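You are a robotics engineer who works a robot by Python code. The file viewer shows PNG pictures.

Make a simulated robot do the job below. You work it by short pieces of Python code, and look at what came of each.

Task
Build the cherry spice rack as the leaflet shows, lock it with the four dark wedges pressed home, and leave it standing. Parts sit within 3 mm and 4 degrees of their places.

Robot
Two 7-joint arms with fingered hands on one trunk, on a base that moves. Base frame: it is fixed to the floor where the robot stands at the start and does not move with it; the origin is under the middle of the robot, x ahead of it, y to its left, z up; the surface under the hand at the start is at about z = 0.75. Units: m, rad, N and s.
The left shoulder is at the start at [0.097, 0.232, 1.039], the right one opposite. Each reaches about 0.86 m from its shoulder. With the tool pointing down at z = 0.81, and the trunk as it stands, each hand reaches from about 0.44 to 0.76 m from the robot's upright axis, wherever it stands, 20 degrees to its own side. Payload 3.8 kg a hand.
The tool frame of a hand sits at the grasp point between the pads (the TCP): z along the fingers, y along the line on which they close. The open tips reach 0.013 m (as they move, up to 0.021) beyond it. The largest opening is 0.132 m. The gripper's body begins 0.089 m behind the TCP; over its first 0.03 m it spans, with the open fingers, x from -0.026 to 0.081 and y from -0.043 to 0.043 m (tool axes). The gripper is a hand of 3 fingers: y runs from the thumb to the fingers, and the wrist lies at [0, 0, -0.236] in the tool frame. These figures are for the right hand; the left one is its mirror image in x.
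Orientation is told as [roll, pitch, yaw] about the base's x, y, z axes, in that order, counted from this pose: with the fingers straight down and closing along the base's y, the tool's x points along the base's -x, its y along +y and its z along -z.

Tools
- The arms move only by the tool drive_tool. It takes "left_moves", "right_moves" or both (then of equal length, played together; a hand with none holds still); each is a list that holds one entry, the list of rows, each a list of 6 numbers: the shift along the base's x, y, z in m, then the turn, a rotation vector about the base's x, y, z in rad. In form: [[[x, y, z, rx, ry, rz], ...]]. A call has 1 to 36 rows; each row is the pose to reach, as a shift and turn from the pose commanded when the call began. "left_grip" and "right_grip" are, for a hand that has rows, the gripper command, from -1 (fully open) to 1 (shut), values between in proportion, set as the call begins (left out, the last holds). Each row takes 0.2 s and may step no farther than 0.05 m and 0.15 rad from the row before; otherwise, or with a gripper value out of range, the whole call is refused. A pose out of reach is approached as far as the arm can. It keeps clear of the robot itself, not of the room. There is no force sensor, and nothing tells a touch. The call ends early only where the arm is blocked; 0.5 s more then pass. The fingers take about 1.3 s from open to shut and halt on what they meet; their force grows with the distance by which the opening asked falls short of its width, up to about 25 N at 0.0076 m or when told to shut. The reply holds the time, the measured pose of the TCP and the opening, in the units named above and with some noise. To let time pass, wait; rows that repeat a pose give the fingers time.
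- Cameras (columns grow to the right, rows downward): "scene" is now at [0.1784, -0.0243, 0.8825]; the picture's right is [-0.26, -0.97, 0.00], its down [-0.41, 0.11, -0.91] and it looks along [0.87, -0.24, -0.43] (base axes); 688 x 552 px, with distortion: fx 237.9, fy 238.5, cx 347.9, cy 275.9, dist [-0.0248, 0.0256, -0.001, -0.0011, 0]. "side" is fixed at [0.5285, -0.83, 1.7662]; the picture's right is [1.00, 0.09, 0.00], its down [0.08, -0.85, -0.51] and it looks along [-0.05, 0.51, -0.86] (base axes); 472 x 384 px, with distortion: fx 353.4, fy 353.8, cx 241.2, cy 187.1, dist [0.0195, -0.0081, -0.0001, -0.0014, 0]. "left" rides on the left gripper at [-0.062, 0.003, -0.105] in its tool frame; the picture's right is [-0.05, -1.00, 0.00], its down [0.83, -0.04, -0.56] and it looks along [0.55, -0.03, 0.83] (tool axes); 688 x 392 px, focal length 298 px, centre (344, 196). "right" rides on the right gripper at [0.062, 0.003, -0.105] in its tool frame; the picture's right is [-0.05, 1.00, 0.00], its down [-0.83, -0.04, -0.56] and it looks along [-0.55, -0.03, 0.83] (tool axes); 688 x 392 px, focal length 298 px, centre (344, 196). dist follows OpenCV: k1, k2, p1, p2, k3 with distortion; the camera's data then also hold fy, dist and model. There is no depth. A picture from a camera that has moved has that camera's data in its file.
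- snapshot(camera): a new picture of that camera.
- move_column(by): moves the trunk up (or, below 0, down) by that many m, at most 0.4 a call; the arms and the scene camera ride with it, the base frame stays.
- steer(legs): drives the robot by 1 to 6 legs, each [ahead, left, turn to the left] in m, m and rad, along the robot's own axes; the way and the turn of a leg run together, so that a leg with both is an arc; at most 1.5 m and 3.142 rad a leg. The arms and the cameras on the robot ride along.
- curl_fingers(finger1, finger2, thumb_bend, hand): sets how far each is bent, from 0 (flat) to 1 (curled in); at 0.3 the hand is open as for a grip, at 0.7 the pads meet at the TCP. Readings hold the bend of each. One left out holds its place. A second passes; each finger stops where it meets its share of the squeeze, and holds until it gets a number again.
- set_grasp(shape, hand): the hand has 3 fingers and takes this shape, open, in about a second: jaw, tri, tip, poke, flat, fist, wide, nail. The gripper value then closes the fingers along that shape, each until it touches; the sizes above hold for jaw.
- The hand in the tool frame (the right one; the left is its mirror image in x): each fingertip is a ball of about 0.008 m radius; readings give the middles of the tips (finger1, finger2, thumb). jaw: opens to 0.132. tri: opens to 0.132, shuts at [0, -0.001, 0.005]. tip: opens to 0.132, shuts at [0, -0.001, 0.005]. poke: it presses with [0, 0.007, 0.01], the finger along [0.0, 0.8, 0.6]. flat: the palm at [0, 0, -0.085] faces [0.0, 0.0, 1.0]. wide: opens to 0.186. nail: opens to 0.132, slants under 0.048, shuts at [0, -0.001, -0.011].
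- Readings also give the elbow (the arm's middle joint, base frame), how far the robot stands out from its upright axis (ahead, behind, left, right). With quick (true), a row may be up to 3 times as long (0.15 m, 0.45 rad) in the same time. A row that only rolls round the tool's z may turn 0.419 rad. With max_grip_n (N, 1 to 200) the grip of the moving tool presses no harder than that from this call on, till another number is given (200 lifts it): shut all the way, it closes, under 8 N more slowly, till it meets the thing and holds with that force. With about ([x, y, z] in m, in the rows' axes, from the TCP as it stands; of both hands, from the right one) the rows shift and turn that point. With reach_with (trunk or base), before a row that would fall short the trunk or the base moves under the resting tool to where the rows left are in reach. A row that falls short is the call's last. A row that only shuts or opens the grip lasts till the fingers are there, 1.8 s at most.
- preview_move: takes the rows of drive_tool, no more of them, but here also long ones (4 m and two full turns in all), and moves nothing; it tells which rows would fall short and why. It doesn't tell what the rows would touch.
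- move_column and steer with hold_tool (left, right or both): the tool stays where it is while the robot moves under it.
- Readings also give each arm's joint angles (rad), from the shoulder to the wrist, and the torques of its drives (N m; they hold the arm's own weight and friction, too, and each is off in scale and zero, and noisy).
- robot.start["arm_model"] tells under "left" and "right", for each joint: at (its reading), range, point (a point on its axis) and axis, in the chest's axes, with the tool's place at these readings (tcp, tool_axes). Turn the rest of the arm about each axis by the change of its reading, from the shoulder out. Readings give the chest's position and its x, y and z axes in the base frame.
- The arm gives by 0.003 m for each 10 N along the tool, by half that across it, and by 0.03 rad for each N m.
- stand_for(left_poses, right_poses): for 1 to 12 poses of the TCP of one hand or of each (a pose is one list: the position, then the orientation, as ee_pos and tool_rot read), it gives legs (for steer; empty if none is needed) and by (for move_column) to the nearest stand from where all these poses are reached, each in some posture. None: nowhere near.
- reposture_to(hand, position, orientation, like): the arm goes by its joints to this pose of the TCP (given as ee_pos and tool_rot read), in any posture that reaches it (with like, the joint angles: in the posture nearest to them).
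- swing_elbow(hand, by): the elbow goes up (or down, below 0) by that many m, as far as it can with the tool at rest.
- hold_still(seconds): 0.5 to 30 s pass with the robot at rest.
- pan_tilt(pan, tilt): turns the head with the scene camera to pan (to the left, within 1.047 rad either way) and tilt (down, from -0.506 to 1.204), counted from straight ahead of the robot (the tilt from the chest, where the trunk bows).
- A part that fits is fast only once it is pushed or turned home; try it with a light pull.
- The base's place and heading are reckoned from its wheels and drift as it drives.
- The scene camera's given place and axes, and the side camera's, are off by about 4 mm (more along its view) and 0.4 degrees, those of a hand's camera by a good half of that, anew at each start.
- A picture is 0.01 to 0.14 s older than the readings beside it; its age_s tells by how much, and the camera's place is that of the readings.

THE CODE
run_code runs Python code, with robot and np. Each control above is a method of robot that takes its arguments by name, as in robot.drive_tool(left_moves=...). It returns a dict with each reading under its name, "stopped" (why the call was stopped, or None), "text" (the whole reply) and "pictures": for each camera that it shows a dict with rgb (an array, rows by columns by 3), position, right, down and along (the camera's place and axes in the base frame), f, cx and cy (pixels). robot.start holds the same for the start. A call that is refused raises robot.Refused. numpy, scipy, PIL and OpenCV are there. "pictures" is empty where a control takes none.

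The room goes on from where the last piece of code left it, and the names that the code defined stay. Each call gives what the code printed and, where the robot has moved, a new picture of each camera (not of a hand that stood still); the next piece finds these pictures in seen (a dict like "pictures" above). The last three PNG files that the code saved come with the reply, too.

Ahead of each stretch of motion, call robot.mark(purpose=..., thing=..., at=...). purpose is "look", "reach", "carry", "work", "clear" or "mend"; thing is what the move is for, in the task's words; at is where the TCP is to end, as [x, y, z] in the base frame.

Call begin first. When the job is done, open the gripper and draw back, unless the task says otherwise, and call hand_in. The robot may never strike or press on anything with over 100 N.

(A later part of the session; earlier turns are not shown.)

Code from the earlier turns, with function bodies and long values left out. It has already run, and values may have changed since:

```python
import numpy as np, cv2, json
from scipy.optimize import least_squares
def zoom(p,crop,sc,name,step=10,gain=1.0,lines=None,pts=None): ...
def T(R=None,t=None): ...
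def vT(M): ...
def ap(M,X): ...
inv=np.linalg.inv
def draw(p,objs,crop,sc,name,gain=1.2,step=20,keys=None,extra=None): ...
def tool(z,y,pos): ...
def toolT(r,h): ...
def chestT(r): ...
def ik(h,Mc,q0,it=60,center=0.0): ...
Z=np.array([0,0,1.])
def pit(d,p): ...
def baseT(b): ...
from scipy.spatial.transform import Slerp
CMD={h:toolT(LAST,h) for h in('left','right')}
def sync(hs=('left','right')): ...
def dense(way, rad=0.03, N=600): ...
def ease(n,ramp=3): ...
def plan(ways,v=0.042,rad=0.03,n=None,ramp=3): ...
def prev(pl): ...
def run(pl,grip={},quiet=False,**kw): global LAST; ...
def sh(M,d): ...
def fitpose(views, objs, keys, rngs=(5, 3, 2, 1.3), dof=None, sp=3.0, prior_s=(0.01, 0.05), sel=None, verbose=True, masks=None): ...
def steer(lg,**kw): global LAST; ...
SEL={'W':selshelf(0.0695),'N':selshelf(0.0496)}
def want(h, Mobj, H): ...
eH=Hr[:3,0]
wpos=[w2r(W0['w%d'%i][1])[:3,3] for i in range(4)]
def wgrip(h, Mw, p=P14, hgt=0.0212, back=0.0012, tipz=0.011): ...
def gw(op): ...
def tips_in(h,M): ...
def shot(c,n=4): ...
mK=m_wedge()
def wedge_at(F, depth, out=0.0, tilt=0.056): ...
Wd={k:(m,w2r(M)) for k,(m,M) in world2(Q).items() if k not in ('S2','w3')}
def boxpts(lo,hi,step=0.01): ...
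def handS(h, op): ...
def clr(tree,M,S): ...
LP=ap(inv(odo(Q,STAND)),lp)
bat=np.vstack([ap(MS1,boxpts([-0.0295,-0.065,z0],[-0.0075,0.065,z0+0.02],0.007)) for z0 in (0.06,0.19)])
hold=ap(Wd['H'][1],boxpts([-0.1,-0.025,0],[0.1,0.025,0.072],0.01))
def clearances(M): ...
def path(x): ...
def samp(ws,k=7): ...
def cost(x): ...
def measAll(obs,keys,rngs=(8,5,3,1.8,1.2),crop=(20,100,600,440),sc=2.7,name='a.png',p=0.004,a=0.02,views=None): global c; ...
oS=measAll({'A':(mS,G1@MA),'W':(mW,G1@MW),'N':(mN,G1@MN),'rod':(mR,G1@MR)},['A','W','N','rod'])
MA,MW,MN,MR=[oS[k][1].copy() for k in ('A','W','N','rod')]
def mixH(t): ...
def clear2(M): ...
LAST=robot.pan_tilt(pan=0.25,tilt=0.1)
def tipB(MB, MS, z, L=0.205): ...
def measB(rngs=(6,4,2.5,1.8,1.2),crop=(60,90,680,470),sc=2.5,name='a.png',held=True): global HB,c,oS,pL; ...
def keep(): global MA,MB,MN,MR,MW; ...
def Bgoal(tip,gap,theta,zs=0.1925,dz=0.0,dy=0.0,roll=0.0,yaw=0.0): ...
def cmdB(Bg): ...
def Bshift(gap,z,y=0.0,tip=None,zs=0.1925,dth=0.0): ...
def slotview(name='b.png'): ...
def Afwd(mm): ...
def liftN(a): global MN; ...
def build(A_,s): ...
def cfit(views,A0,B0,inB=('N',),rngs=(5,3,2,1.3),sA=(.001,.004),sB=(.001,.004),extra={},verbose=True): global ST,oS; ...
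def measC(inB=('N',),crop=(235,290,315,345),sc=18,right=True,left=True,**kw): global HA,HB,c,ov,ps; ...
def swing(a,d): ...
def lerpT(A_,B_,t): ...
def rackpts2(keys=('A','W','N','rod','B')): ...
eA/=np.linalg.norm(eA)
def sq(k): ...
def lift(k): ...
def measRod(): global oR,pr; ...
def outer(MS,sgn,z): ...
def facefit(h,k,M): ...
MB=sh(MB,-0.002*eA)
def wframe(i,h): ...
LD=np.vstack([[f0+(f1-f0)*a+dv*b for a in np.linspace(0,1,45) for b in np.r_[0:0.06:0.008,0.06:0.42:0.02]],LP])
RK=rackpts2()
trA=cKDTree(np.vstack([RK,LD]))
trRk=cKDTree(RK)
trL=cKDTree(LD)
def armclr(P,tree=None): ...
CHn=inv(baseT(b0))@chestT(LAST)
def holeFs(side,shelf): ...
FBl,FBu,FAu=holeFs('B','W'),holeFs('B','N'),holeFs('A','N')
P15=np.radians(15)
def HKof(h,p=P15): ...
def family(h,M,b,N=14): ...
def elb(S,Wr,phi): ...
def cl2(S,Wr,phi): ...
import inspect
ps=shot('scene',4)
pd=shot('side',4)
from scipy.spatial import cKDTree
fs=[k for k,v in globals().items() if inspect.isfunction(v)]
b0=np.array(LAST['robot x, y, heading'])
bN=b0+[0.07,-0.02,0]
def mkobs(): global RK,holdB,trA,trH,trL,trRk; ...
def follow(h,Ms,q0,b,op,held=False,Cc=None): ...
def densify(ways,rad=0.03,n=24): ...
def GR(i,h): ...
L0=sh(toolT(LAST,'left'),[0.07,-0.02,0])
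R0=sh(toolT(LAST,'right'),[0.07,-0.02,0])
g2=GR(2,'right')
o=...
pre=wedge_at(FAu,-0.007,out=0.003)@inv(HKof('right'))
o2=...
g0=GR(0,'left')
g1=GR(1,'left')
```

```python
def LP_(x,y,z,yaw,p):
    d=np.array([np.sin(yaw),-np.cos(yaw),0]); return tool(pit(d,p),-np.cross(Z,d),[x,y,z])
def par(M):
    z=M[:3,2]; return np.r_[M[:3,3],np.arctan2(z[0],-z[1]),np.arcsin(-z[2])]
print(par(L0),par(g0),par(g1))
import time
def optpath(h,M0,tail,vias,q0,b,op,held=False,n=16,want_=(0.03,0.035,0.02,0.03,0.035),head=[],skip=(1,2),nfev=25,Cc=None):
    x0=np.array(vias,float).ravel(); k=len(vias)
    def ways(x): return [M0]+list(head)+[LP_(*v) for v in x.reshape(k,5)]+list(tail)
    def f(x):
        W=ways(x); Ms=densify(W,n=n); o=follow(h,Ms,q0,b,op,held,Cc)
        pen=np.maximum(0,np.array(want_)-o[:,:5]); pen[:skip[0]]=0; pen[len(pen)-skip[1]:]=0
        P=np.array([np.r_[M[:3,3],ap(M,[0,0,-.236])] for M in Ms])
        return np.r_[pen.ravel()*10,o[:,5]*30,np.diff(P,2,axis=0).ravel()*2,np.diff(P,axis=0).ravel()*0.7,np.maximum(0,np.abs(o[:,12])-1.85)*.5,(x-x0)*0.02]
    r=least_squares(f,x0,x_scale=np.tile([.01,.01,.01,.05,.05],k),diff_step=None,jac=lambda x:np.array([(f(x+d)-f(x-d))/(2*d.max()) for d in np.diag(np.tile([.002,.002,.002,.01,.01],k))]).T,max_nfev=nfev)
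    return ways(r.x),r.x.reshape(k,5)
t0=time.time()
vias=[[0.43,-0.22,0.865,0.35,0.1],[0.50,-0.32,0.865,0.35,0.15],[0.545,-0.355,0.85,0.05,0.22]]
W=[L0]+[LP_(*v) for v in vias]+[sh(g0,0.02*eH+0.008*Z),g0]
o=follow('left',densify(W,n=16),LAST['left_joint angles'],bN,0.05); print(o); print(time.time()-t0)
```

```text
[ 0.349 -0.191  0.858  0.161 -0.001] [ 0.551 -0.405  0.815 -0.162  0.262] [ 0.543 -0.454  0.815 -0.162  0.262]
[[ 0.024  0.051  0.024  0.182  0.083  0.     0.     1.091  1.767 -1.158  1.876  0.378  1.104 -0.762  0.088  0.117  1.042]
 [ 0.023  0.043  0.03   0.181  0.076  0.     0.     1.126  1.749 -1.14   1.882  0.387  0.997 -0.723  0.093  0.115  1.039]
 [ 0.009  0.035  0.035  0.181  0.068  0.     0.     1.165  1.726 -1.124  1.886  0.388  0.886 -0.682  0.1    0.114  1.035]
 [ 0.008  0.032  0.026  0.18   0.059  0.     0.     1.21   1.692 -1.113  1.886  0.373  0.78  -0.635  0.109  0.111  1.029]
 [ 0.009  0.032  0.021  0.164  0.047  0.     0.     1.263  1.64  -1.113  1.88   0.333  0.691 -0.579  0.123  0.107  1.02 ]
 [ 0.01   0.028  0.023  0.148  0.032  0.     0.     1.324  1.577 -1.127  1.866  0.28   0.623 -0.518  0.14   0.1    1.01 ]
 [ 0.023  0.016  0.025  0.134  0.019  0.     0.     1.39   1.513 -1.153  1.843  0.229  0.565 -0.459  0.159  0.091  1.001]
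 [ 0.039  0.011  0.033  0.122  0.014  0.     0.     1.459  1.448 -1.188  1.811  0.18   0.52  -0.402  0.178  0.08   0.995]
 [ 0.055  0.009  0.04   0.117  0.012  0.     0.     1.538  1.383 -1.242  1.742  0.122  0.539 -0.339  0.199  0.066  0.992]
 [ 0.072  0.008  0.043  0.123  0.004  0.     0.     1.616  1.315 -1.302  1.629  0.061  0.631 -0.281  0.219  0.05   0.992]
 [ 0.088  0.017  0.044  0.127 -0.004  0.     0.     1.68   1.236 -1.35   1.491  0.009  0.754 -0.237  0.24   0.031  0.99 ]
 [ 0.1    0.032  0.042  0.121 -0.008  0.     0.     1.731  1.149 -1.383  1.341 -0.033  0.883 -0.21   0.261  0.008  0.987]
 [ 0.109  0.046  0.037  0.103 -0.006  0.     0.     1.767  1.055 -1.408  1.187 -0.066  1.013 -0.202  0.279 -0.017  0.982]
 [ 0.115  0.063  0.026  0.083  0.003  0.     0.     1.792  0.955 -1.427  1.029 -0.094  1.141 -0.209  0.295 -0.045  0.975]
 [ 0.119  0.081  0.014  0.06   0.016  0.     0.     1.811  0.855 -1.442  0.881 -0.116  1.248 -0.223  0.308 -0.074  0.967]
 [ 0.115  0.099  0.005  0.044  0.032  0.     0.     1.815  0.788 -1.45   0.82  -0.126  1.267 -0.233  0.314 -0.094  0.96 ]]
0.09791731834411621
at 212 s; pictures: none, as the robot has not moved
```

```python
t0=time.time()
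vias=[[0.43,-0.21,0.88,0.35,0.1],[0.49,-0.33,0.88,0.35,0.15],[0.52,-0.385,0.86,0.1,0.22]]
W,xv=optpath('left',L0,[sh(g0,0.012*eH+0.012*Z),g0],vias,LAST['left_joint angles'],bN,0.05,n=18,nfev=20)
print(xv); o=follow('left',densify(W,n=22),LAST['left_joint angles'],bN,0.05); print(o); print(time.time()-t0)
```

```text
[[ 0.438 -0.183  0.907  0.539 -0.068]
 [ 0.522 -0.321  0.889  0.549  0.161]
 [ 0.542 -0.414  0.844  0.031  0.341]]
[[ 0.024  0.051  0.024  0.182  0.083  0.     0.     1.091  1.767 -1.158  1.876  0.378  1.104 -0.762  0.088  0.117  1.042]
 [ 0.035  0.047  0.033  0.182  0.086  0.     0.     1.092  1.779 -1.144  1.891  0.456  1.049 -0.788  0.086  0.117  1.046]
 [ 0.031  0.042  0.041  0.182  0.088  0.     0.     1.094  1.789 -1.129  1.907  0.537  0.991 -0.82   0.085  0.117  1.049]
 [ 0.03   0.039  0.05   0.182  0.089  0.     0.     1.097  1.795 -1.112  1.924  0.623  0.929 -0.86   0.084  0.116  1.051]
 [ 0.038  0.036  0.056  0.182  0.09   0.     0.     1.103  1.797 -1.094  1.942  0.713  0.863 -0.907  0.085  0.116  1.052]
 [ 0.039  0.035  0.052  0.181  0.086  0.     0.     1.124  1.779 -1.073  1.959  0.766  0.776 -0.932  0.089  0.115  1.049]
 [ 0.034  0.035  0.047  0.167  0.077  0.     0.     1.165  1.736 -1.056  1.971  0.759  0.665 -0.918  0.099  0.114  1.04 ]
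 [ 0.028  0.042  0.046  0.146  0.065  0.     0.     1.223  1.679 -1.053  1.975  0.714  0.549 -0.872  0.113  0.11   1.029]
 [ 0.035  0.048  0.048  0.126  0.054  0.     0.     1.293  1.619 -1.068  1.972  0.658  0.441 -0.814  0.13   0.104  1.019]
 [ 0.044  0.045  0.05   0.108  0.048  0.     0.     1.379  1.558 -1.108  1.961  0.596  0.345 -0.746  0.149  0.096  1.012]
 [ 0.049  0.045  0.058  0.095  0.048  0.     0.     1.481  1.498 -1.175  1.942  0.537  0.265 -0.675  0.17   0.085  1.009]
 [ 0.053  0.047  0.065  0.09   0.05   0.     0.     1.604  1.447 -1.284  1.903  0.471  0.244 -0.595  0.19   0.073  1.014]
 [ 0.061  0.045  0.061  0.089  0.047  0.     0.     1.729  1.401 -1.417  1.841  0.401  0.294 -0.515  0.209  0.06   1.023]
 [ 0.07   0.042  0.055  0.093  0.041  0.     0.     1.828  1.349 -1.53   1.763  0.334  0.379 -0.445  0.226  0.045  1.03 ]
 [ 0.079  0.046  0.048  0.098  0.037  0.     0.     1.899  1.288 -1.609  1.68   0.275  0.465 -0.386  0.243  0.03   1.035]
 [ 0.089  0.054  0.042  0.1    0.035  0.     0.     1.951  1.222 -1.668  1.59   0.226  0.554 -0.339  0.259  0.012  1.038]
 [ 0.091  0.067  0.036  0.099  0.035  0.     0.     1.988  1.15  -1.711  1.492  0.185  0.647 -0.301  0.274 -0.007  1.039]
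 [ 0.094  0.082  0.033  0.095  0.037  0.     0.     2.013  1.073 -1.741  1.385  0.151  0.746 -0.272  0.288 -0.028  1.037]
 [ 0.099  0.094  0.032  0.091  0.035  0.     0.     2.009  1.002 -1.75   1.258  0.131  0.872 -0.27   0.299 -0.047  1.03 ]
 [ 0.107  0.098  0.025  0.08   0.03   0.     0.     1.98   0.934 -1.741  1.102  0.125  1.031 -0.292  0.308 -0.063  1.016]
 [ 0.115  0.095  0.017  0.061  0.028  0.     0.     1.945  0.857 -1.728  0.931  0.124  1.191 -0.319  0.315 -0.082  0.998]
 [ 0.115  0.099  0.005  0.044  0.036  0.     0.     1.916  0.787 -1.722  0.82   0.125  1.267 -0.341  0.32  -0.101  0.983]]
42.602893590927124
at 212 s; pictures: none, as the robot has not moved
```

```python
print(ps['position'])
t0=time.time()
qg=o[-1,7:14]
preBl=wedge_at(FBl,-0.007,out=0.003)@inv(HKof('left')); preBu=wedge_at(FBu,-0.007,out=0.003)@inv(HKof('left'))
print(par(preBl),par(preBu))
vias=[[0.53,-0.40,0.88,0.15,0.25],[0.51,-0.31,0.89,0.55,0.16],[0.42,-0.185,0.90,0.5,0.1],[0.32,-0.19,0.89,0.2,0.22]]
W2,xv2=optpath('left',g0,[sh(preBl,0.02*eA+0.004*Z),preBl],vias,qg,bN,0.035,held=True,head=[sh(g0,0.05*Z)],n=20,nfev=12,skip=(3,3))
print(xv2); o2=follow('left',densify(W2,n=24),qg,bN,0.035,held=True); print(o2); print(time.time()-t0)
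```

```text
[ 0.021 -0.391  0.907]
[ 0.288 -0.234  0.88   0.156  0.21 ] [ 0.287 -0.234  1.015  0.158  0.21 ]
[[ 0.541 -0.396  0.876 -0.032  0.431]
 [ 0.52  -0.328  0.889  0.305  0.466]
 [ 0.431 -0.195  0.885  0.45   0.376]
 [ 0.365 -0.184  0.881  0.328  0.323]]
[[ 0.117  0.099 -0.001  0.044  0.036  0.     0.     1.916  0.787 -1.722  0.82   0.125  1.267 -0.341  0.32  -0.101  0.983]
 [ 0.119  0.106  0.003  0.054  0.034  0.     0.     1.958  0.824 -1.723  0.874  0.125  1.251 -0.306  0.319 -0.093  0.999]
 [ 0.121  0.108  0.008  0.067  0.032  0.     0.     2.001  0.87  -1.732  0.949  0.117  1.207 -0.271  0.316 -0.083  1.016]
 [ 0.12   0.096  0.017  0.082  0.033  0.     0.     2.048  0.927 -1.755  1.052  0.098  1.126 -0.232  0.311 -0.07   1.034]
 [ 0.117  0.085  0.022  0.097  0.035  0.     0.     2.099  0.987 -1.791  1.169  0.069  1.023 -0.185  0.303 -0.057  1.052]
 [ 0.114  0.073  0.026  0.109  0.038  0.     0.     2.143  1.049 -1.823  1.28   0.046  0.923 -0.142  0.294 -0.042  1.068]
 [ 0.11   0.059  0.029  0.115  0.038  0.     0.     2.174  1.121 -1.847  1.39   0.036  0.826 -0.109  0.281 -0.025  1.079]
 [ 0.107  0.046  0.037  0.119  0.036  0.     0.     2.196  1.197 -1.867  1.495  0.032  0.731 -0.084  0.266 -0.007  1.088]
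 [ 0.1    0.038  0.048  0.121  0.037  0.     0.     2.221  1.268 -1.891  1.591  0.026  0.641 -0.055  0.25   0.009  1.096]
 [ 0.089  0.035  0.062  0.121  0.038  0.     0.     2.245  1.337 -1.916  1.677  0.017  0.562 -0.029  0.234  0.024  1.102]
 [ 0.076  0.035  0.058  0.124  0.038  0.     0.     2.254  1.41  -1.931  1.752  0.011  0.514 -0.025  0.216  0.04   1.104]
 [ 0.06   0.037  0.057  0.126  0.04   0.     0.     2.243  1.489 -1.933  1.815  0.011  0.499 -0.047  0.196  0.056  1.103]
 [ 0.044  0.046  0.056  0.131  0.049  0.     0.     2.224  1.569 -1.931  1.869  0.016  0.498 -0.077  0.175  0.07   1.101]
 [ 0.033  0.053  0.06   0.137  0.062  0.     0.     2.203  1.648 -1.929  1.915  0.024  0.505 -0.11   0.152  0.083  1.099]
 [ 0.028  0.05   0.068  0.147  0.079  0.     0.     2.181  1.725 -1.929  1.954  0.035  0.519 -0.147  0.129  0.094  1.097]
 [ 0.032  0.044  0.073  0.16   0.096  0.     0.     2.159  1.8   -1.932  1.985  0.05   0.541 -0.186  0.106  0.102  1.096]
 [ 0.032  0.044  0.065  0.172  0.111  0.     0.     2.138  1.867 -1.938  2.012  0.065  0.578 -0.233  0.085  0.108  1.095]
 [ 0.03   0.053  0.061  0.174  0.125  0.     0.     2.12   1.922 -1.949  2.037  0.077  0.634 -0.285  0.067  0.111  1.094]
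 [ 0.029  0.066  0.061  0.174  0.137  0.     0.     2.104  1.968 -1.965  2.063  0.082  0.7   -0.338  0.052  0.114  1.094]
 [ 0.032  0.08   0.07   0.174  0.147  0.     0.     2.092  2.004 -1.982  2.093  0.089  0.756 -0.391  0.04   0.115  1.094]
 [ 0.016  0.094  0.072  0.174  0.155  0.     0.     2.082  2.031 -2.002  2.132  0.1    0.799 -0.446  0.031  0.116  1.093]
 [ 0.009  0.11   0.073  0.174  0.162  0.     0.     2.074  2.051 -2.024  2.173  0.109  0.837 -0.499  0.024  0.116  1.093]
 [ 0.01   0.123  0.074  0.174  0.166  0.     0.     2.068  2.056 -2.045  2.213  0.119  0.851 -0.548  0.022  0.116  1.093]
 [ 0.003  0.132  0.07   0.17   0.162  0.     0.     2.071  2.025 -2.063  2.253  0.15   0.806 -0.594  0.032  0.116  1.092]]
24.212642431259155
at 212 s; pictures: none, as the robot has not moved
```

```python
b0=np.array(LAST['robot x, y, heading']); d=np.array([0.07,-0.02]); hd=b0[2]
lg=[float(d[0]*np.cos(hd)+d[1]*np.sin(hd)),float(-d[0]*np.sin(hd)+d[1]*np.cos(hd)),0.0]
robot.mark(purpose='reach',thing='dark wedges in their holder',at=[float(v) for v in L0[:3,3]])
steer(lg); sync()
ps=shot('scene',6); zoom(ps,(0,0,688,552),1.6,'a.png',step=50,gain=1.2)
print(LAST['robot x, y, heading'],LAST['chest position'])
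```

```text
t 213.1 stopped None base [-0.0806, -0.4376, 0.022] chest [-0.0282, -0.4356, 1.0201]
  left [0.3488, -0.1921, 0.8573] [2.64, 1.569, -1.914] w 0.1006 q [1.087, 1.756, -1.161, 1.866, 0.372, 1.108, -0.763] elb [0.0867, 0.1186, 1.0432]
  right [0.4192, -0.6348, 0.8615] [-1.449, -1.569, -3.109] w 0.0989 q [1.307, 1.431, -1.101, 1.463, 0.052, 1.356, -0.403] elb [0.1921, -0.9446, 0.9777]
[-0.6 -0.8  1.6 -1.7  0.6  4.2] [ 2.2  0.7 -0.6  0.1 -1.8  0.2]
[-0.0806, -0.4376, 0.022] [-0.0282, -0.4356, 1.0201]
at 213 s; pictures: scene, right, left, side, a.png
```

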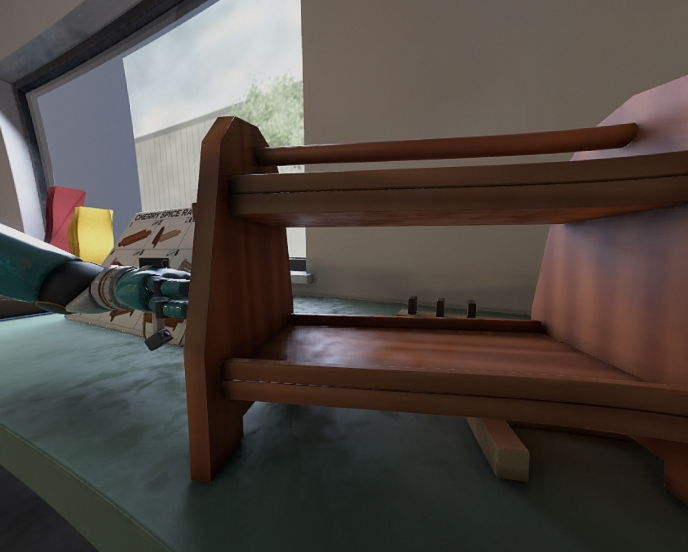

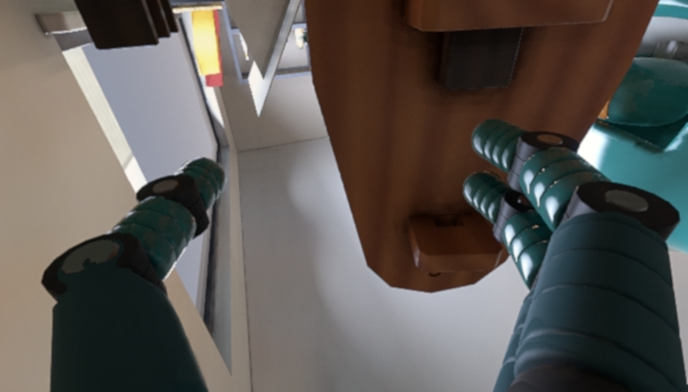

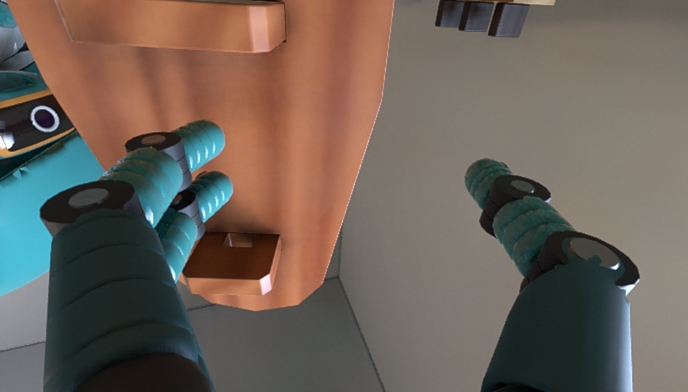

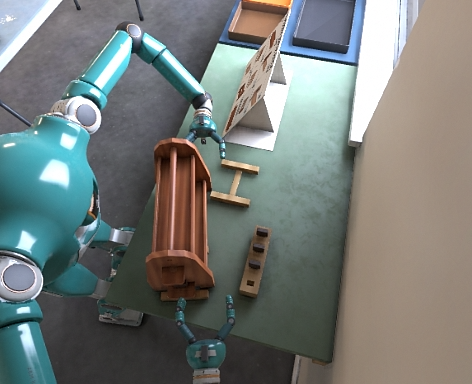

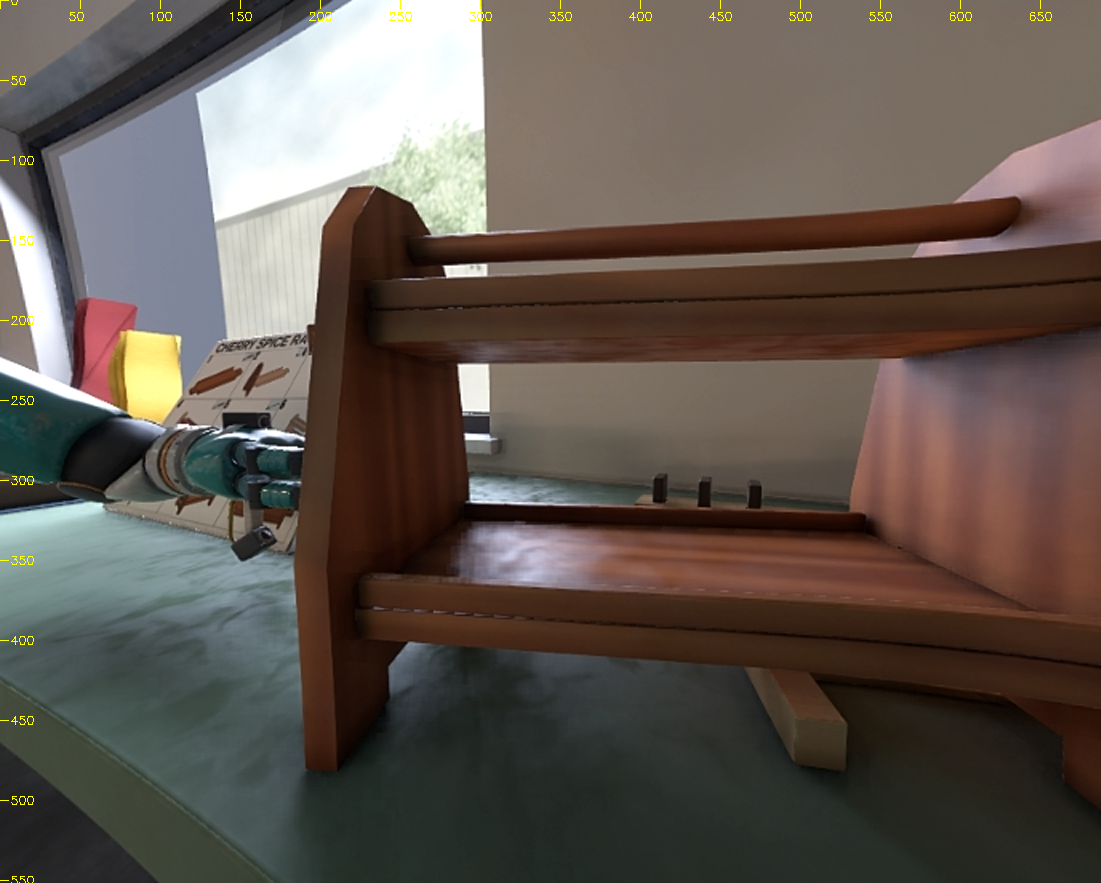

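```python
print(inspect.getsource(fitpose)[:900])
ps=shot('scene',6); pr=shot('right',4); pl_=shot('left',4)
ob=dict(oS)
for i in range(3): ob['w%d'%i]=(mK,wframe(i,'right'))
for v in (ps,pr,pl_):
    o=fitpose([v],ob,[('A','W','N','rod','B')],rngs=(10,6,3,1.5),dof=[[.01,.01,.003,.004,.004,.01]],sel=SEL)
    print('A',(o['A'][1][:3,3]-MA[:3,3])*1000,'B',(o['B'][1][:3,3]-MB[:3,3])*1000)
draw(ps,ob,(100,60,688,500),2.0,'a.png',gain=1.6); draw(pr,ob,(0,0,688,392),1.8,'b.png',gain=1.8); draw(pl_,ob,(0,0,688,392),1.8,'c.png',gain=1.3)
```

```text
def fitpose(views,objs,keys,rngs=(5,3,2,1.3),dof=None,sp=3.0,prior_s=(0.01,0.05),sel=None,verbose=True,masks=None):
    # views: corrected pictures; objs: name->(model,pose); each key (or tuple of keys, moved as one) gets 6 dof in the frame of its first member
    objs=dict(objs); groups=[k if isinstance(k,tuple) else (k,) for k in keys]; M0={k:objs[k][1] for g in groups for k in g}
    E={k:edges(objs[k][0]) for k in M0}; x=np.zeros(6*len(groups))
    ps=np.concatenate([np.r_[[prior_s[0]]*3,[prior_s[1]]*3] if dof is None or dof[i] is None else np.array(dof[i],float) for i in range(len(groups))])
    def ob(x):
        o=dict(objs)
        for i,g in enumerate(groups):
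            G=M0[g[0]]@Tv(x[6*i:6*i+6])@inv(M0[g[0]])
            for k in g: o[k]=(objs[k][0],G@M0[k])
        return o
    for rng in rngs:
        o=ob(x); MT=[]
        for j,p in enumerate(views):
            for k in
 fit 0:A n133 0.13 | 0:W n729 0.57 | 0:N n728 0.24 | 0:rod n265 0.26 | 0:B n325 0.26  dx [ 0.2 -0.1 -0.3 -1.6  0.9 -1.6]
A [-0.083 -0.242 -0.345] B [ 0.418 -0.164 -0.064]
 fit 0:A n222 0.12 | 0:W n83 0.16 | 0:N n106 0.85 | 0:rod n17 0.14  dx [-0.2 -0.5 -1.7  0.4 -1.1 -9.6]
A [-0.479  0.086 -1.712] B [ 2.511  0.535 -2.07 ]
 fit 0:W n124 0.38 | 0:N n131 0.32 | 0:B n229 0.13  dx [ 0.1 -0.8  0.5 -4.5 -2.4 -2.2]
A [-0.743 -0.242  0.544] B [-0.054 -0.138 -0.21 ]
at 213 s; pictures: a.png, b.png, c.png
```

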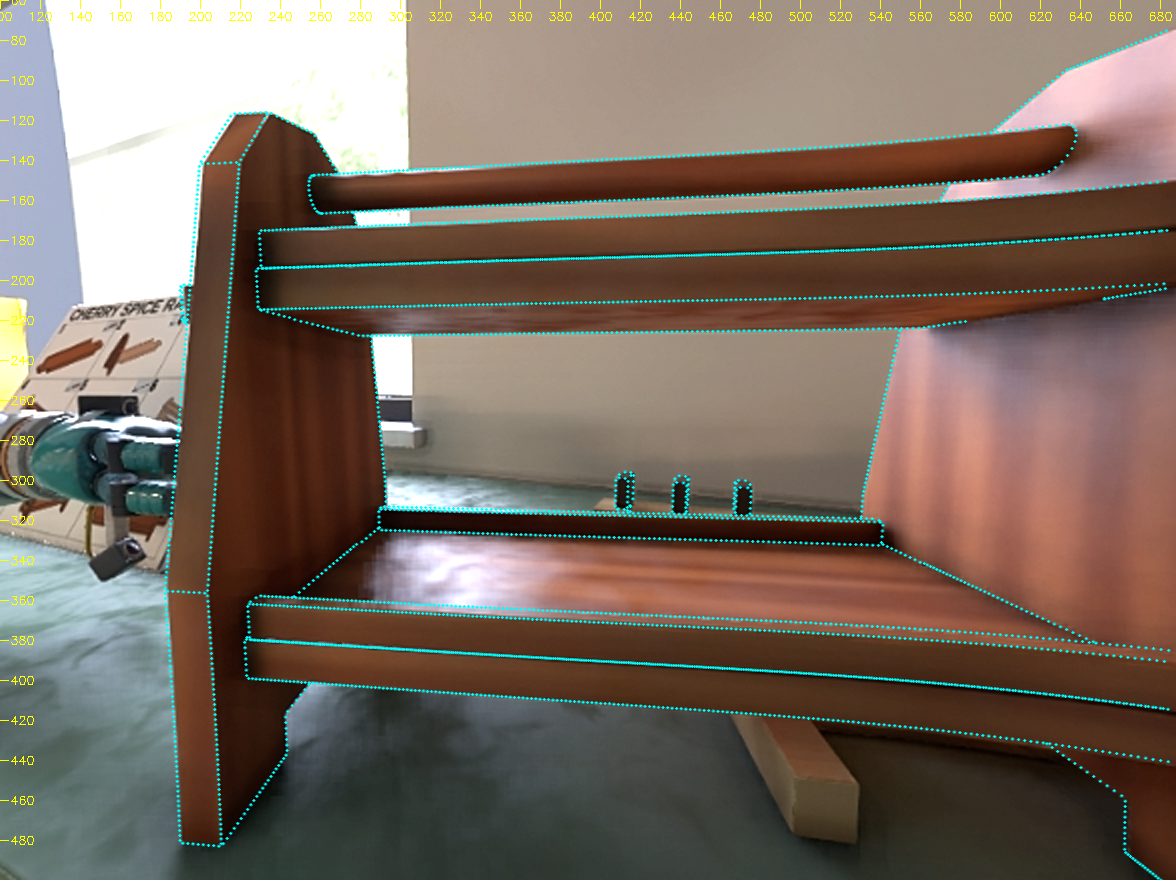

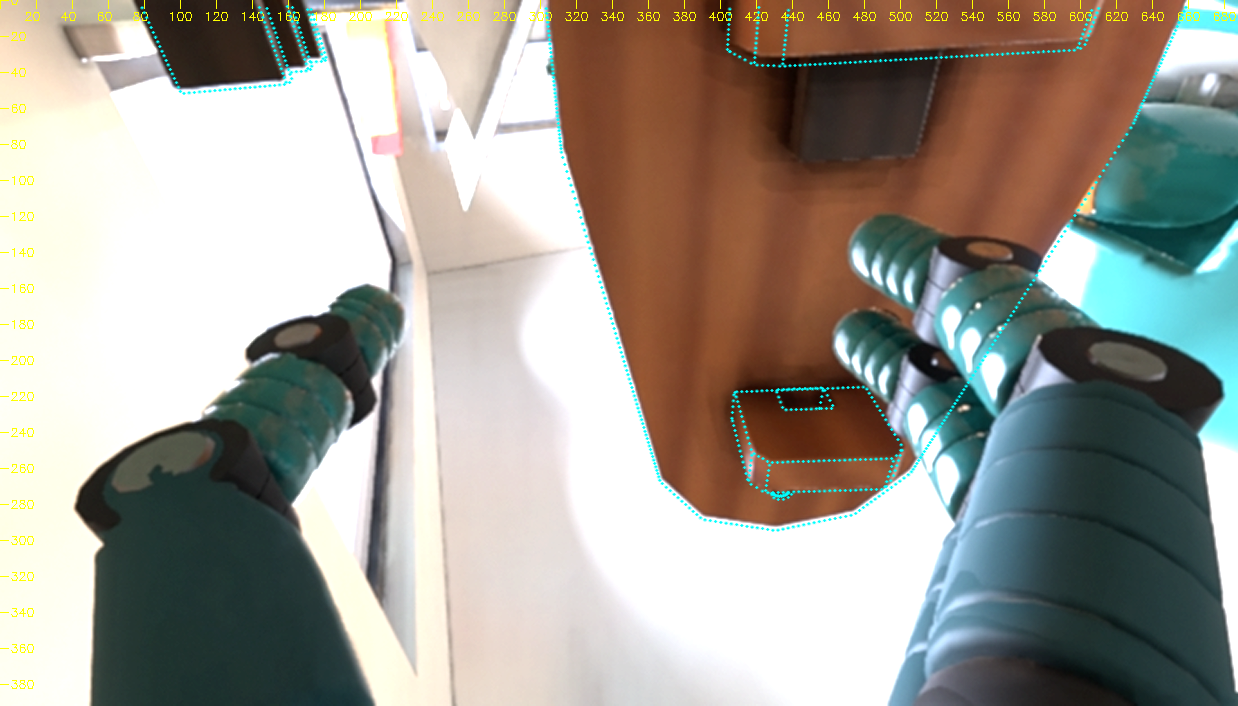

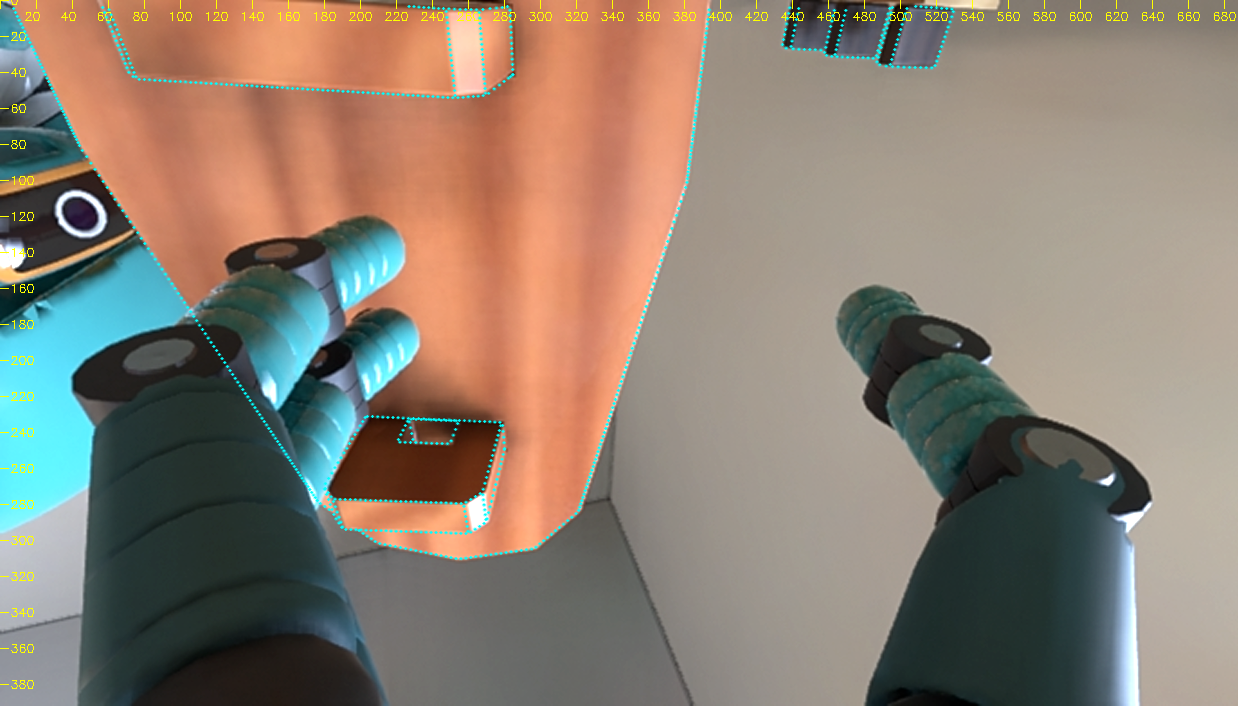

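```python
bN=np.array(LAST['robot x, y, heading']); Cc=chestT(LAST)
g0=GR(0,'left'); g2=GR(2,'right')
pg0=sh(g0,0.016*eH+0.012*Z); pg2=sh(g2,-0.020*eH+0.008*Z)
WL=[LP_(*xv[0]),LP_(*xv[1]),LP_(0.540,-0.392,0.848,0.06,0.32),pg0]
WR=[sh(lerpT(CMD['right'],pg2,0.55),[0.012,-0.012,0.004]),pg2]
pl=plan({'left':WL,'right':WR},v=0.03)
oL=follow('left',pl['left'],LAST['left_joint angles'],bN,0.06,Cc=Cc); oR=follow('right',pl['right'],LAST['right_joint angles'],bN,0.06,Cc=Cc)
print(oL[:,[0,1,2,3,4,5,14,15,16]]); print(oR[:,:6].min(0)); prev(pl)
```

```text
[[ 0.026  0.05   0.026  0.183  0.083  0.     0.088  0.116  1.043]
 [ 0.032  0.047  0.031  0.183  0.085  0.     0.087  0.116  1.045]
 [ 0.03   0.043  0.039  0.183  0.087  0.     0.086  0.116  1.048]
 [ 0.027  0.039  0.049  0.183  0.089  0.     0.085  0.116  1.051]
 [ 0.034  0.036  0.056  0.183  0.09   0.     0.085  0.115  1.053]
 [ 0.035  0.035  0.051  0.182  0.085  0.     0.09   0.115  1.049]
 [ 0.03   0.036  0.046  0.162  0.074  0.     0.102  0.112  1.038]
 [ 0.028  0.047  0.047  0.138  0.061  0.     0.119  0.107  1.026]
 [ 0.039  0.047  0.048  0.117  0.05   0.     0.138  0.1    1.016]
 [ 0.048  0.044  0.054  0.1    0.047  0.     0.161  0.089  1.011]
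 [ 0.051  0.046  0.063  0.091  0.049  0.     0.183  0.076  1.013]
 [ 0.06   0.043  0.064  0.091  0.046  0.     0.204  0.062  1.022]
 [ 0.07   0.038  0.058  0.096  0.038  0.     0.222  0.048  1.031]
 [ 0.08   0.038  0.052  0.104  0.032  0.     0.239  0.032  1.036]
 [ 0.089  0.044  0.046  0.106  0.027  0.     0.256  0.014  1.038]
 [ 0.092  0.057  0.039  0.105  0.026  0.     0.272 -0.006  1.038]
 [ 0.097  0.072  0.035  0.102  0.026  0.     0.287 -0.027  1.033]
 [ 0.104  0.083  0.032  0.091  0.021  0.     0.3   -0.049  1.02 ]
 [ 0.112  0.086  0.025  0.072  0.02   0.     0.309 -0.07   1.005]
 [ 0.117  0.089  0.02   0.057  0.024  0.     0.315 -0.087  0.994]
 [ 0.118  0.09   0.018  0.05   0.026  0.     0.318 -0.095  0.989]]
[0.023 0.456 0.014 0.147 0.663 0.   ]
21 rows: every row is in reach
left fingertips at the last pose, as now bent (base frame): [[0.496, -0.381, 0.813], [0.495, -0.388, 0.836], [0.612, -0.403, 0.825]]
right fingertips at the last pose, as now bent (base frame): [[0.473, -0.524, 0.81], [0.473, -0.518, 0.833], [0.588, -0.541, 0.822]]
at 213 s; pictures: scene, side
```

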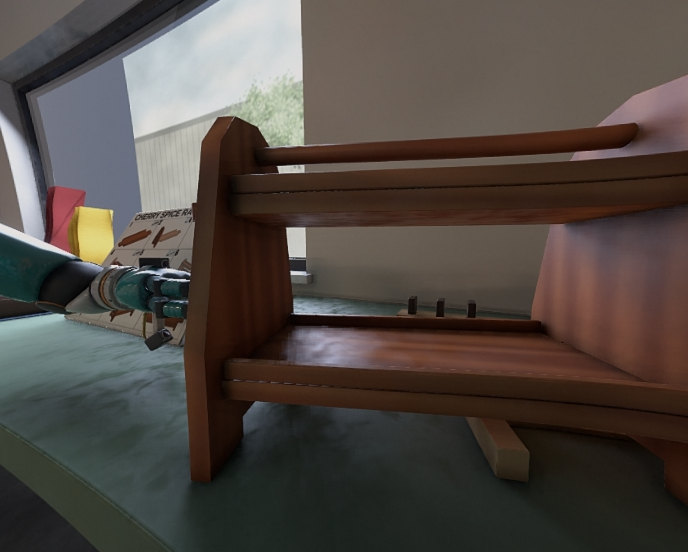

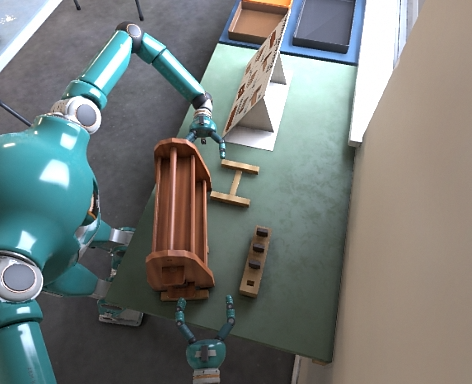

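```python
pg0=sh(g0,0.008*eH+0.016*Z)
WL=[LP_(*xv[0]),LP_(0.520,-0.325,0.889,0.56,0.17),LP_(0.538,-0.398,0.856,0.17,0.36),pg0]
pl=plan({'left':WL,'right':WR},v=0.03)
oL=follow('left',pl['left'],LAST['left_joint angles'],bN,0.06,Cc=Cc)
print(oL[:,:6].min(0),oL[-8:,4])
assert oL[:,4].min()>0.02 and oL[:,0].min()>0.02
robot.mark(purpose='reach',thing='two dark wedges in the holder',at=[float(v) for v in pg0[:3,3]])
run(pl,grip={'left':gw(0.052),'right':gw(0.052)})
print(oL[-1,7:])
```

```text
[0.025 0.035 0.021 0.051 0.027 0.   ] [0.046 0.046 0.041 0.032 0.027 0.027 0.029 0.032]
t 217.7 stopped None base [-0.0803, -0.4377, 0.022] chest [-0.0274, -0.4364, 1.0232]
  left [0.5538, -0.3955, 0.8309] [-0.011, 1.307, 1.394] w 0.0521 q [1.934, 0.803, -1.742, 0.815, 0.14, 1.29, -0.337] elb [0.3181, -0.0979, 0.9966]
  right [0.53, -0.5357, 0.8225] [-0.012, -1.313, 1.425] w 0.0515 q [1.515, 1.246, -1.192, 1.471, -0.18, 0.77, -0.148] elb [0.2448, -0.8985, 0.9714]
  off left [ 1.1  1.2  0.3  1.5 -3.2 -4.6]
  off right [-0.2 -0.7 -0.1  3.5 -3.7  4.2]
[ 1.951  0.808 -1.77   0.828  0.167  1.286 -0.343  0.319 -0.098  0.997]
at 218 s; pictures: scene, right, left, side
```

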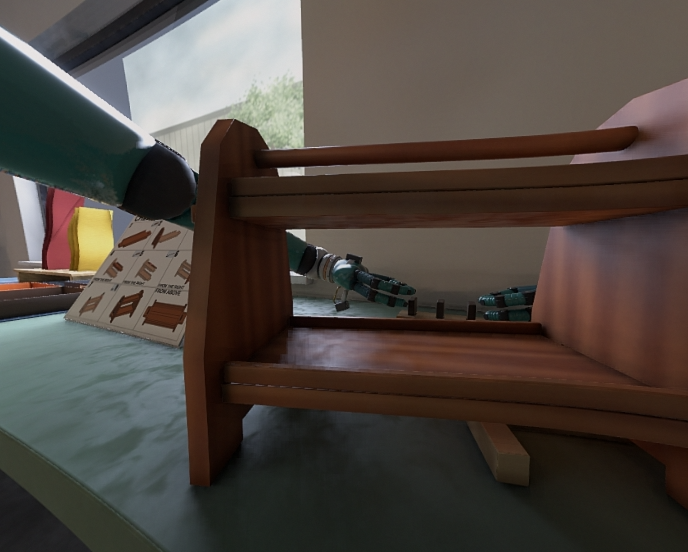

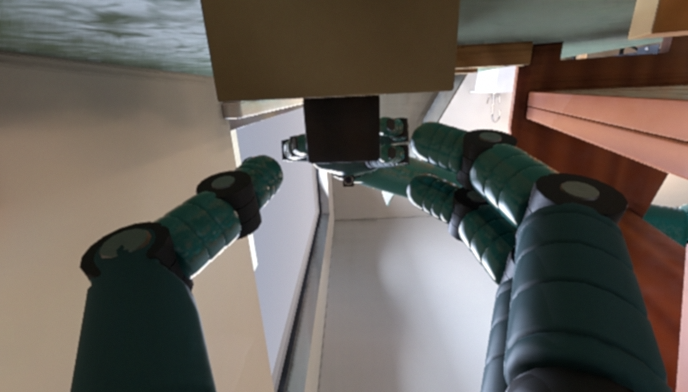

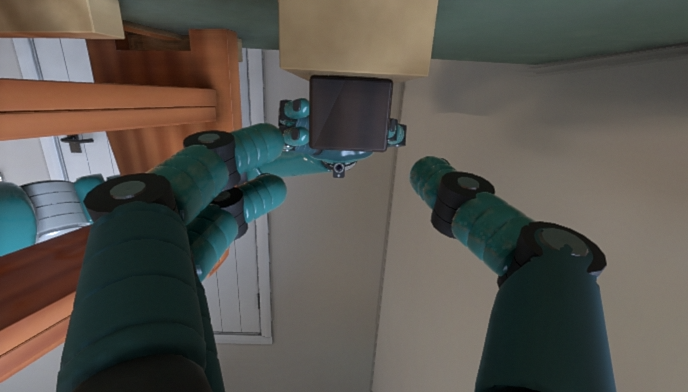

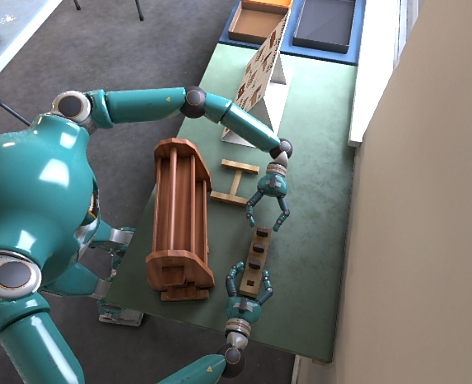

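```python
print(Wd['H'][1].round(4))
def fitw(h,i,name,crop=(230,40,460,220)):
    p=shot(h,5); ob={'H':Wd['H'],'K':(mK,wframe(i,h))}
    o=fitpose([p],ob,[('K','H')],rngs=(8,5,3,1.5),dof=[[.002,.004,.003,.01,.004,.006]])
    print(h,'wedge in own nominal frame',(vT(inv(wframe(i,h))@o['K'][1])*1000).round(1))
    o2=fitpose([p],o,['K'],rngs=(3,1.5),dof=[[.002,.002,.001,.02,.004,.006]])
    print(h,'wedge alone',(vT(inv(wframe(i,h))@o2['K'][1])*1000).round(1))
    draw(p,o2,crop,4.5,name,gain=2.5); return o2['K'][1]
K2=fitw('right',2,'a.png'); K0=fitw('left',0,'b.png')
```

```text
[[ 0.161 -0.987  0.     0.538]
 [ 0.987  0.161  0.    -0.485]
 [ 0.     0.     1.     0.751]
 [ 0.     0.     0.     1.   ]]
 fit 0:K n65 0.27 | 0:H n147 0.18  dx [-0.7 -0.5 -1.6  1.2 -1.2 -1.1]
right wedge in own nominal frame [-0.7 -0.5 -1.6  1.2 -1.2 -1.1]
 fit 0:K n66 0.22  dx [-0.6 -0.1 -0.  -1.2  0.   0. ]
right wedge alone [-1.2 -0.6 -1.6 -0.  -1.2 -1.1]
 fit 0:K n72 0.63 | 0:H n110 0.19  dx [-0.7  1.9 -0.9 -0.7 -0.1  1. ]
left wedge in own nominal frame [-0.7  1.9 -0.9 -0.7 -0.1  1. ]
 fit 0:K n65 0.39  dx [-1.3 -0.   0.2  1.  -0.1  0.1]
left wedge alone [-2.   1.9 -0.8  0.4 -0.2  1.1]
at 218 s; pictures: a.png, b.png
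```

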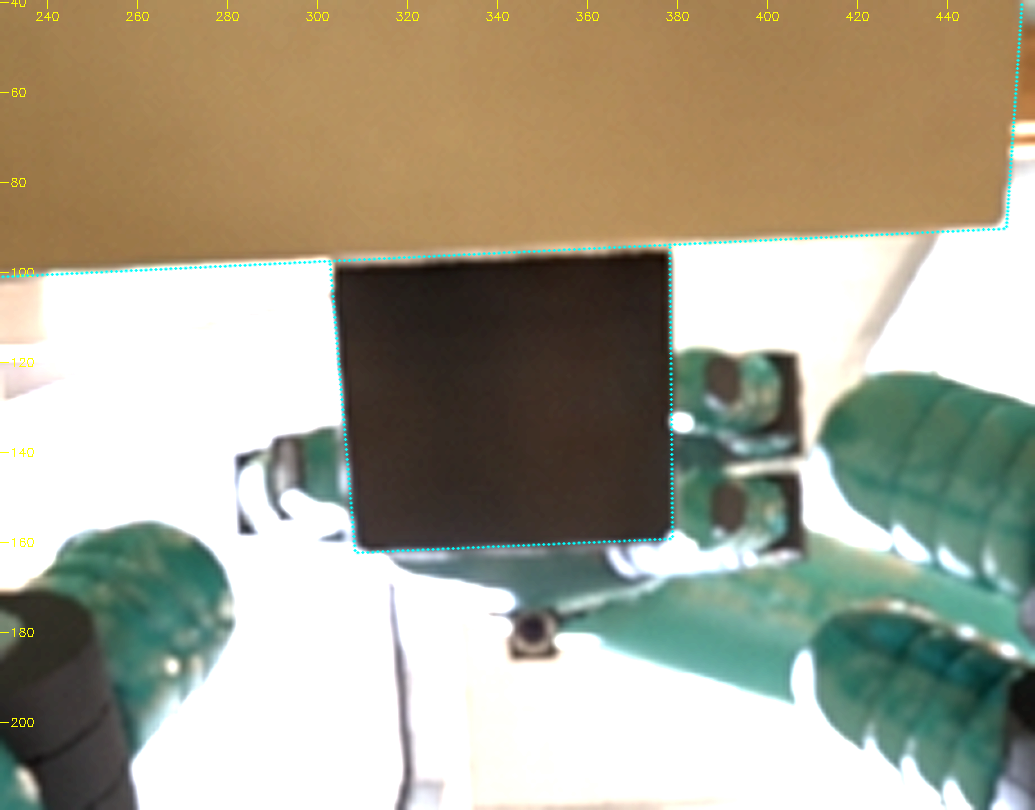

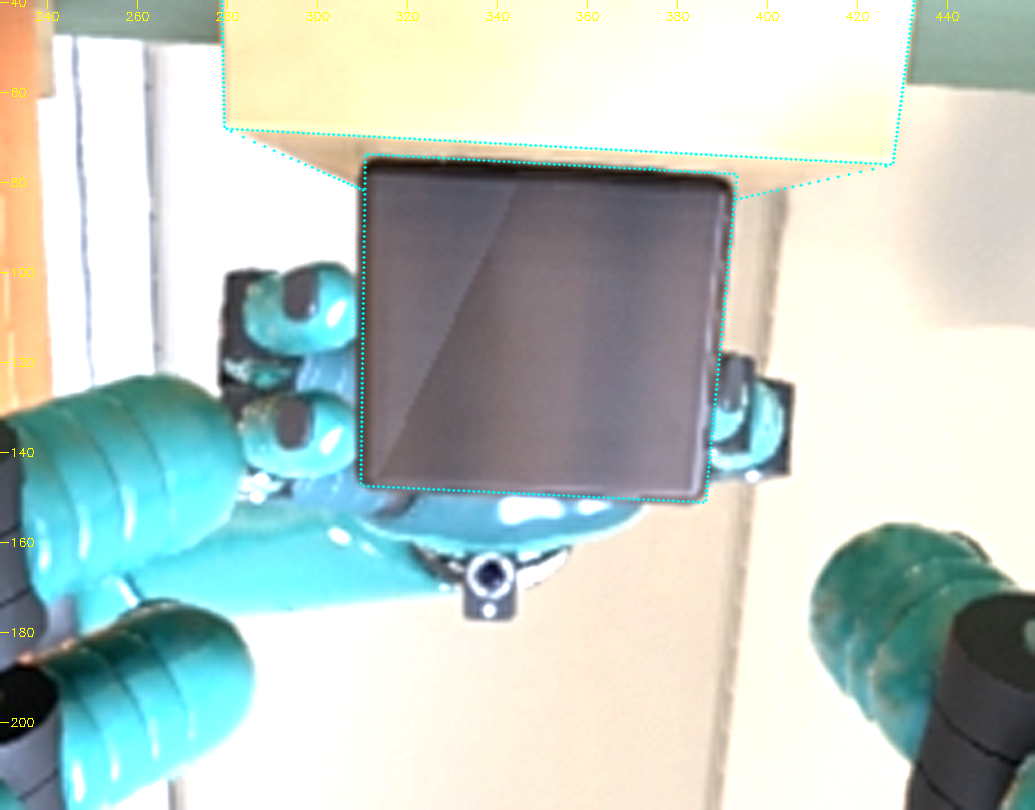

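```python
K2=wframe(2,'right')@T(None,[-0.0008,-0.0005,-0.0016]); K0=wframe(0,'left')@T(None,[-0.001,0.0019,-0.0009])
gR=want('right',K2,HKof('right')); gL=want('left',K0,HKof('left'))
robot.mark(purpose='reach',thing='two dark wedges in the holder',at=[float(v) for v in gL[:3,3]])
pl=plan({'left':[gL],'right':[gR]},n=4,ramp=1)
run(pl)
print('L',(vT(inv(K0)@toolT(LAST,'left')@HKof('left'))*1000).round(1),'R',(vT(inv(K2)@toolT(LAST,'right')@HKof('right'))*1000).round(1))
print(tips_in('left',K0)); print(tips_in('right',K2))
```

```text
t 219.5 stopped None base [-0.0802, -0.4377, 0.022] chest [-0.0275, -0.4364, 1.0233]
  left [0.5539, -0.4051, 0.8145] [0.013, 1.31, 1.424] w 0.0521 q [1.906, 0.761, -1.733, 0.773, 0.138, 1.292, -0.347] elb [0.3218, -0.107, 0.9835]
  right [0.5326, -0.5148, 0.813] [0.018, -1.308, 1.388] w 0.0515 q [1.524, 1.201, -1.206, 1.47, -0.195, 0.719, -0.134] elb [0.2537, -0.8907, 0.9613]
  off left [ 1.5  0.1  1.1  1.   0.3 -2.3]
  off right [-1.3  0.6 -0.1  3.3  1.1  0.4]
L [ 1.1  0.6  0.8 -3.4 -1.   2.2] R [ 1.1  1.4 -0.   4.7  0.9 -3.8]
[[ -3.2 -33.3   9.7]
 [  3.1 -33.5  33. ]
 [ -1.3  35.8  21.6]]
[[ -2.7  35.4   9.2]
 [  3.   35.3  32.2]
 [ -1.  -33.2  20.3]]
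at 220 s; pictures: scene, right, left, side
```

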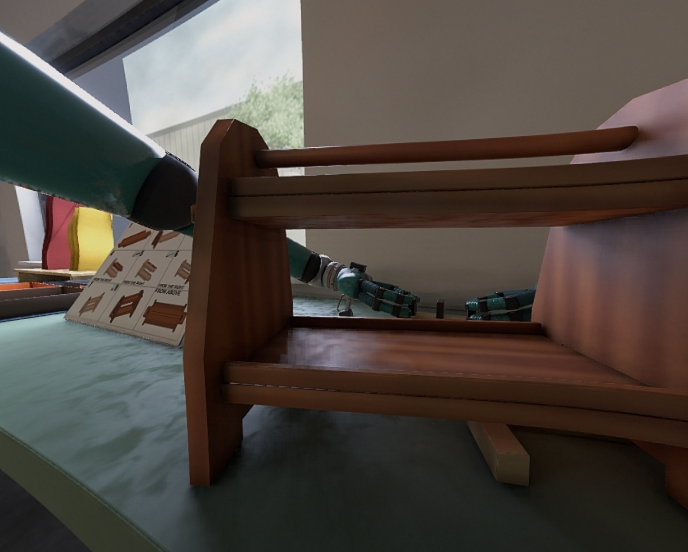

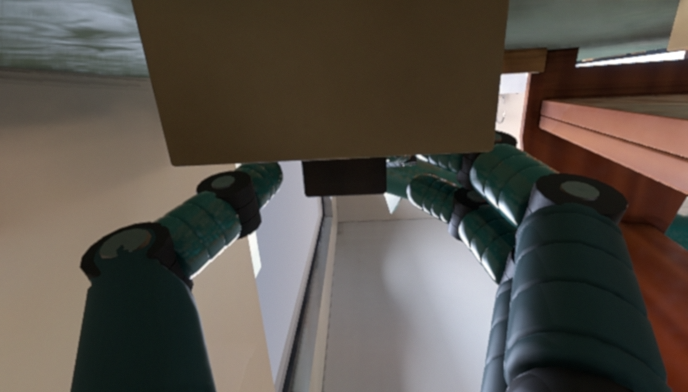

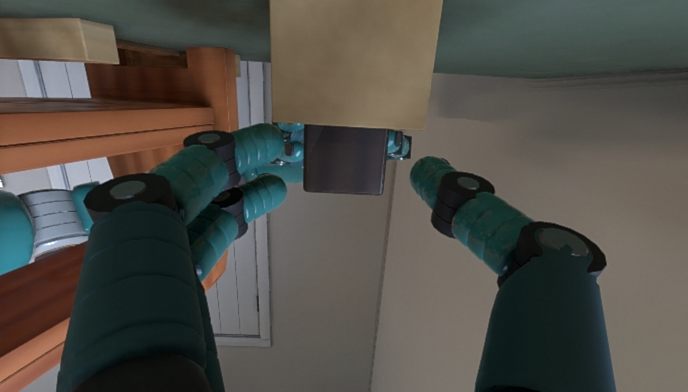

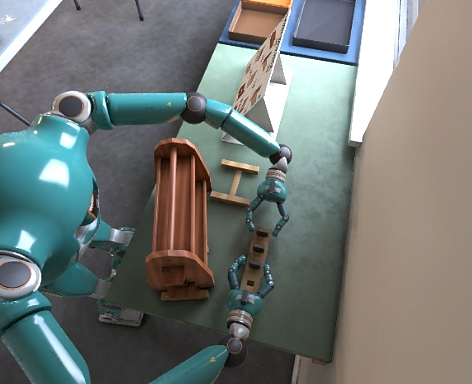

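```python
run({'left':[CMD['left'].copy()],'right':[CMD['right'].copy()]},grip={'left':1,'right':1},max_grip_n=12)
print(tips_in('left',K0)); print(tips_in('right',K2)); print(LAST['text'][:400])
```

```text
t 221.2 stopped None base [-0.0802, -0.4377, 0.022] chest [-0.0275, -0.4364, 1.0233]
  left [0.5538, -0.4051, 0.8146] [0.015, 1.31, 1.426] w 0.0294 q [1.906, 0.763, -1.733, 0.773, 0.138, 1.292, -0.347] elb [0.3218, -0.107, 0.9835]
  right [0.5329, -0.5149, 0.8132] [0.018, -1.308, 1.388] w 0.0287 q [1.524, 1.201, -1.204, 1.47, -0.195, 0.719, -0.134] elb [0.2537, -0.8907, 0.9613]
  off left [ 1.4  0.1  1.2  1.1  0.8 -2.3]
  off right [-1.   0.5  0.1  3.3  1.1  0.4]
[[ -2.8 -22.5  10. ]
 [  3.2 -22.9  33.4]
 [ -0.9  23.1  21.6]]
[[ -3.   23.3   9.4]
 [  2.8  24.4  32.7]
 [ -0.6 -21.8  20.7]]
time_s: 221.2
left_ee_pos: [0.5538, -0.4051, 0.8146]
left_tool_rot: [0.015, 1.31, 1.426]
left_grip_width: 0.0294
left_shape: wide
left_bend: [0.61, 0.61, 0.61]
left_fingertips: [[-0.0119, 0.023, 0.0053], [0.0123, 0.0235, 0.0051], [0.0, -0.0226, 0.0042]]
left_joint angles: [1.906, 0.763, -1.733, 0.773, 0.138, 1.292, -0.347]
left_joint torques: [18.1, 4.47, 4.56, -1.35, 0.73, 0.12, -0.15]
left_elbow
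at 221 s; pictures: scene, right, left, side
```

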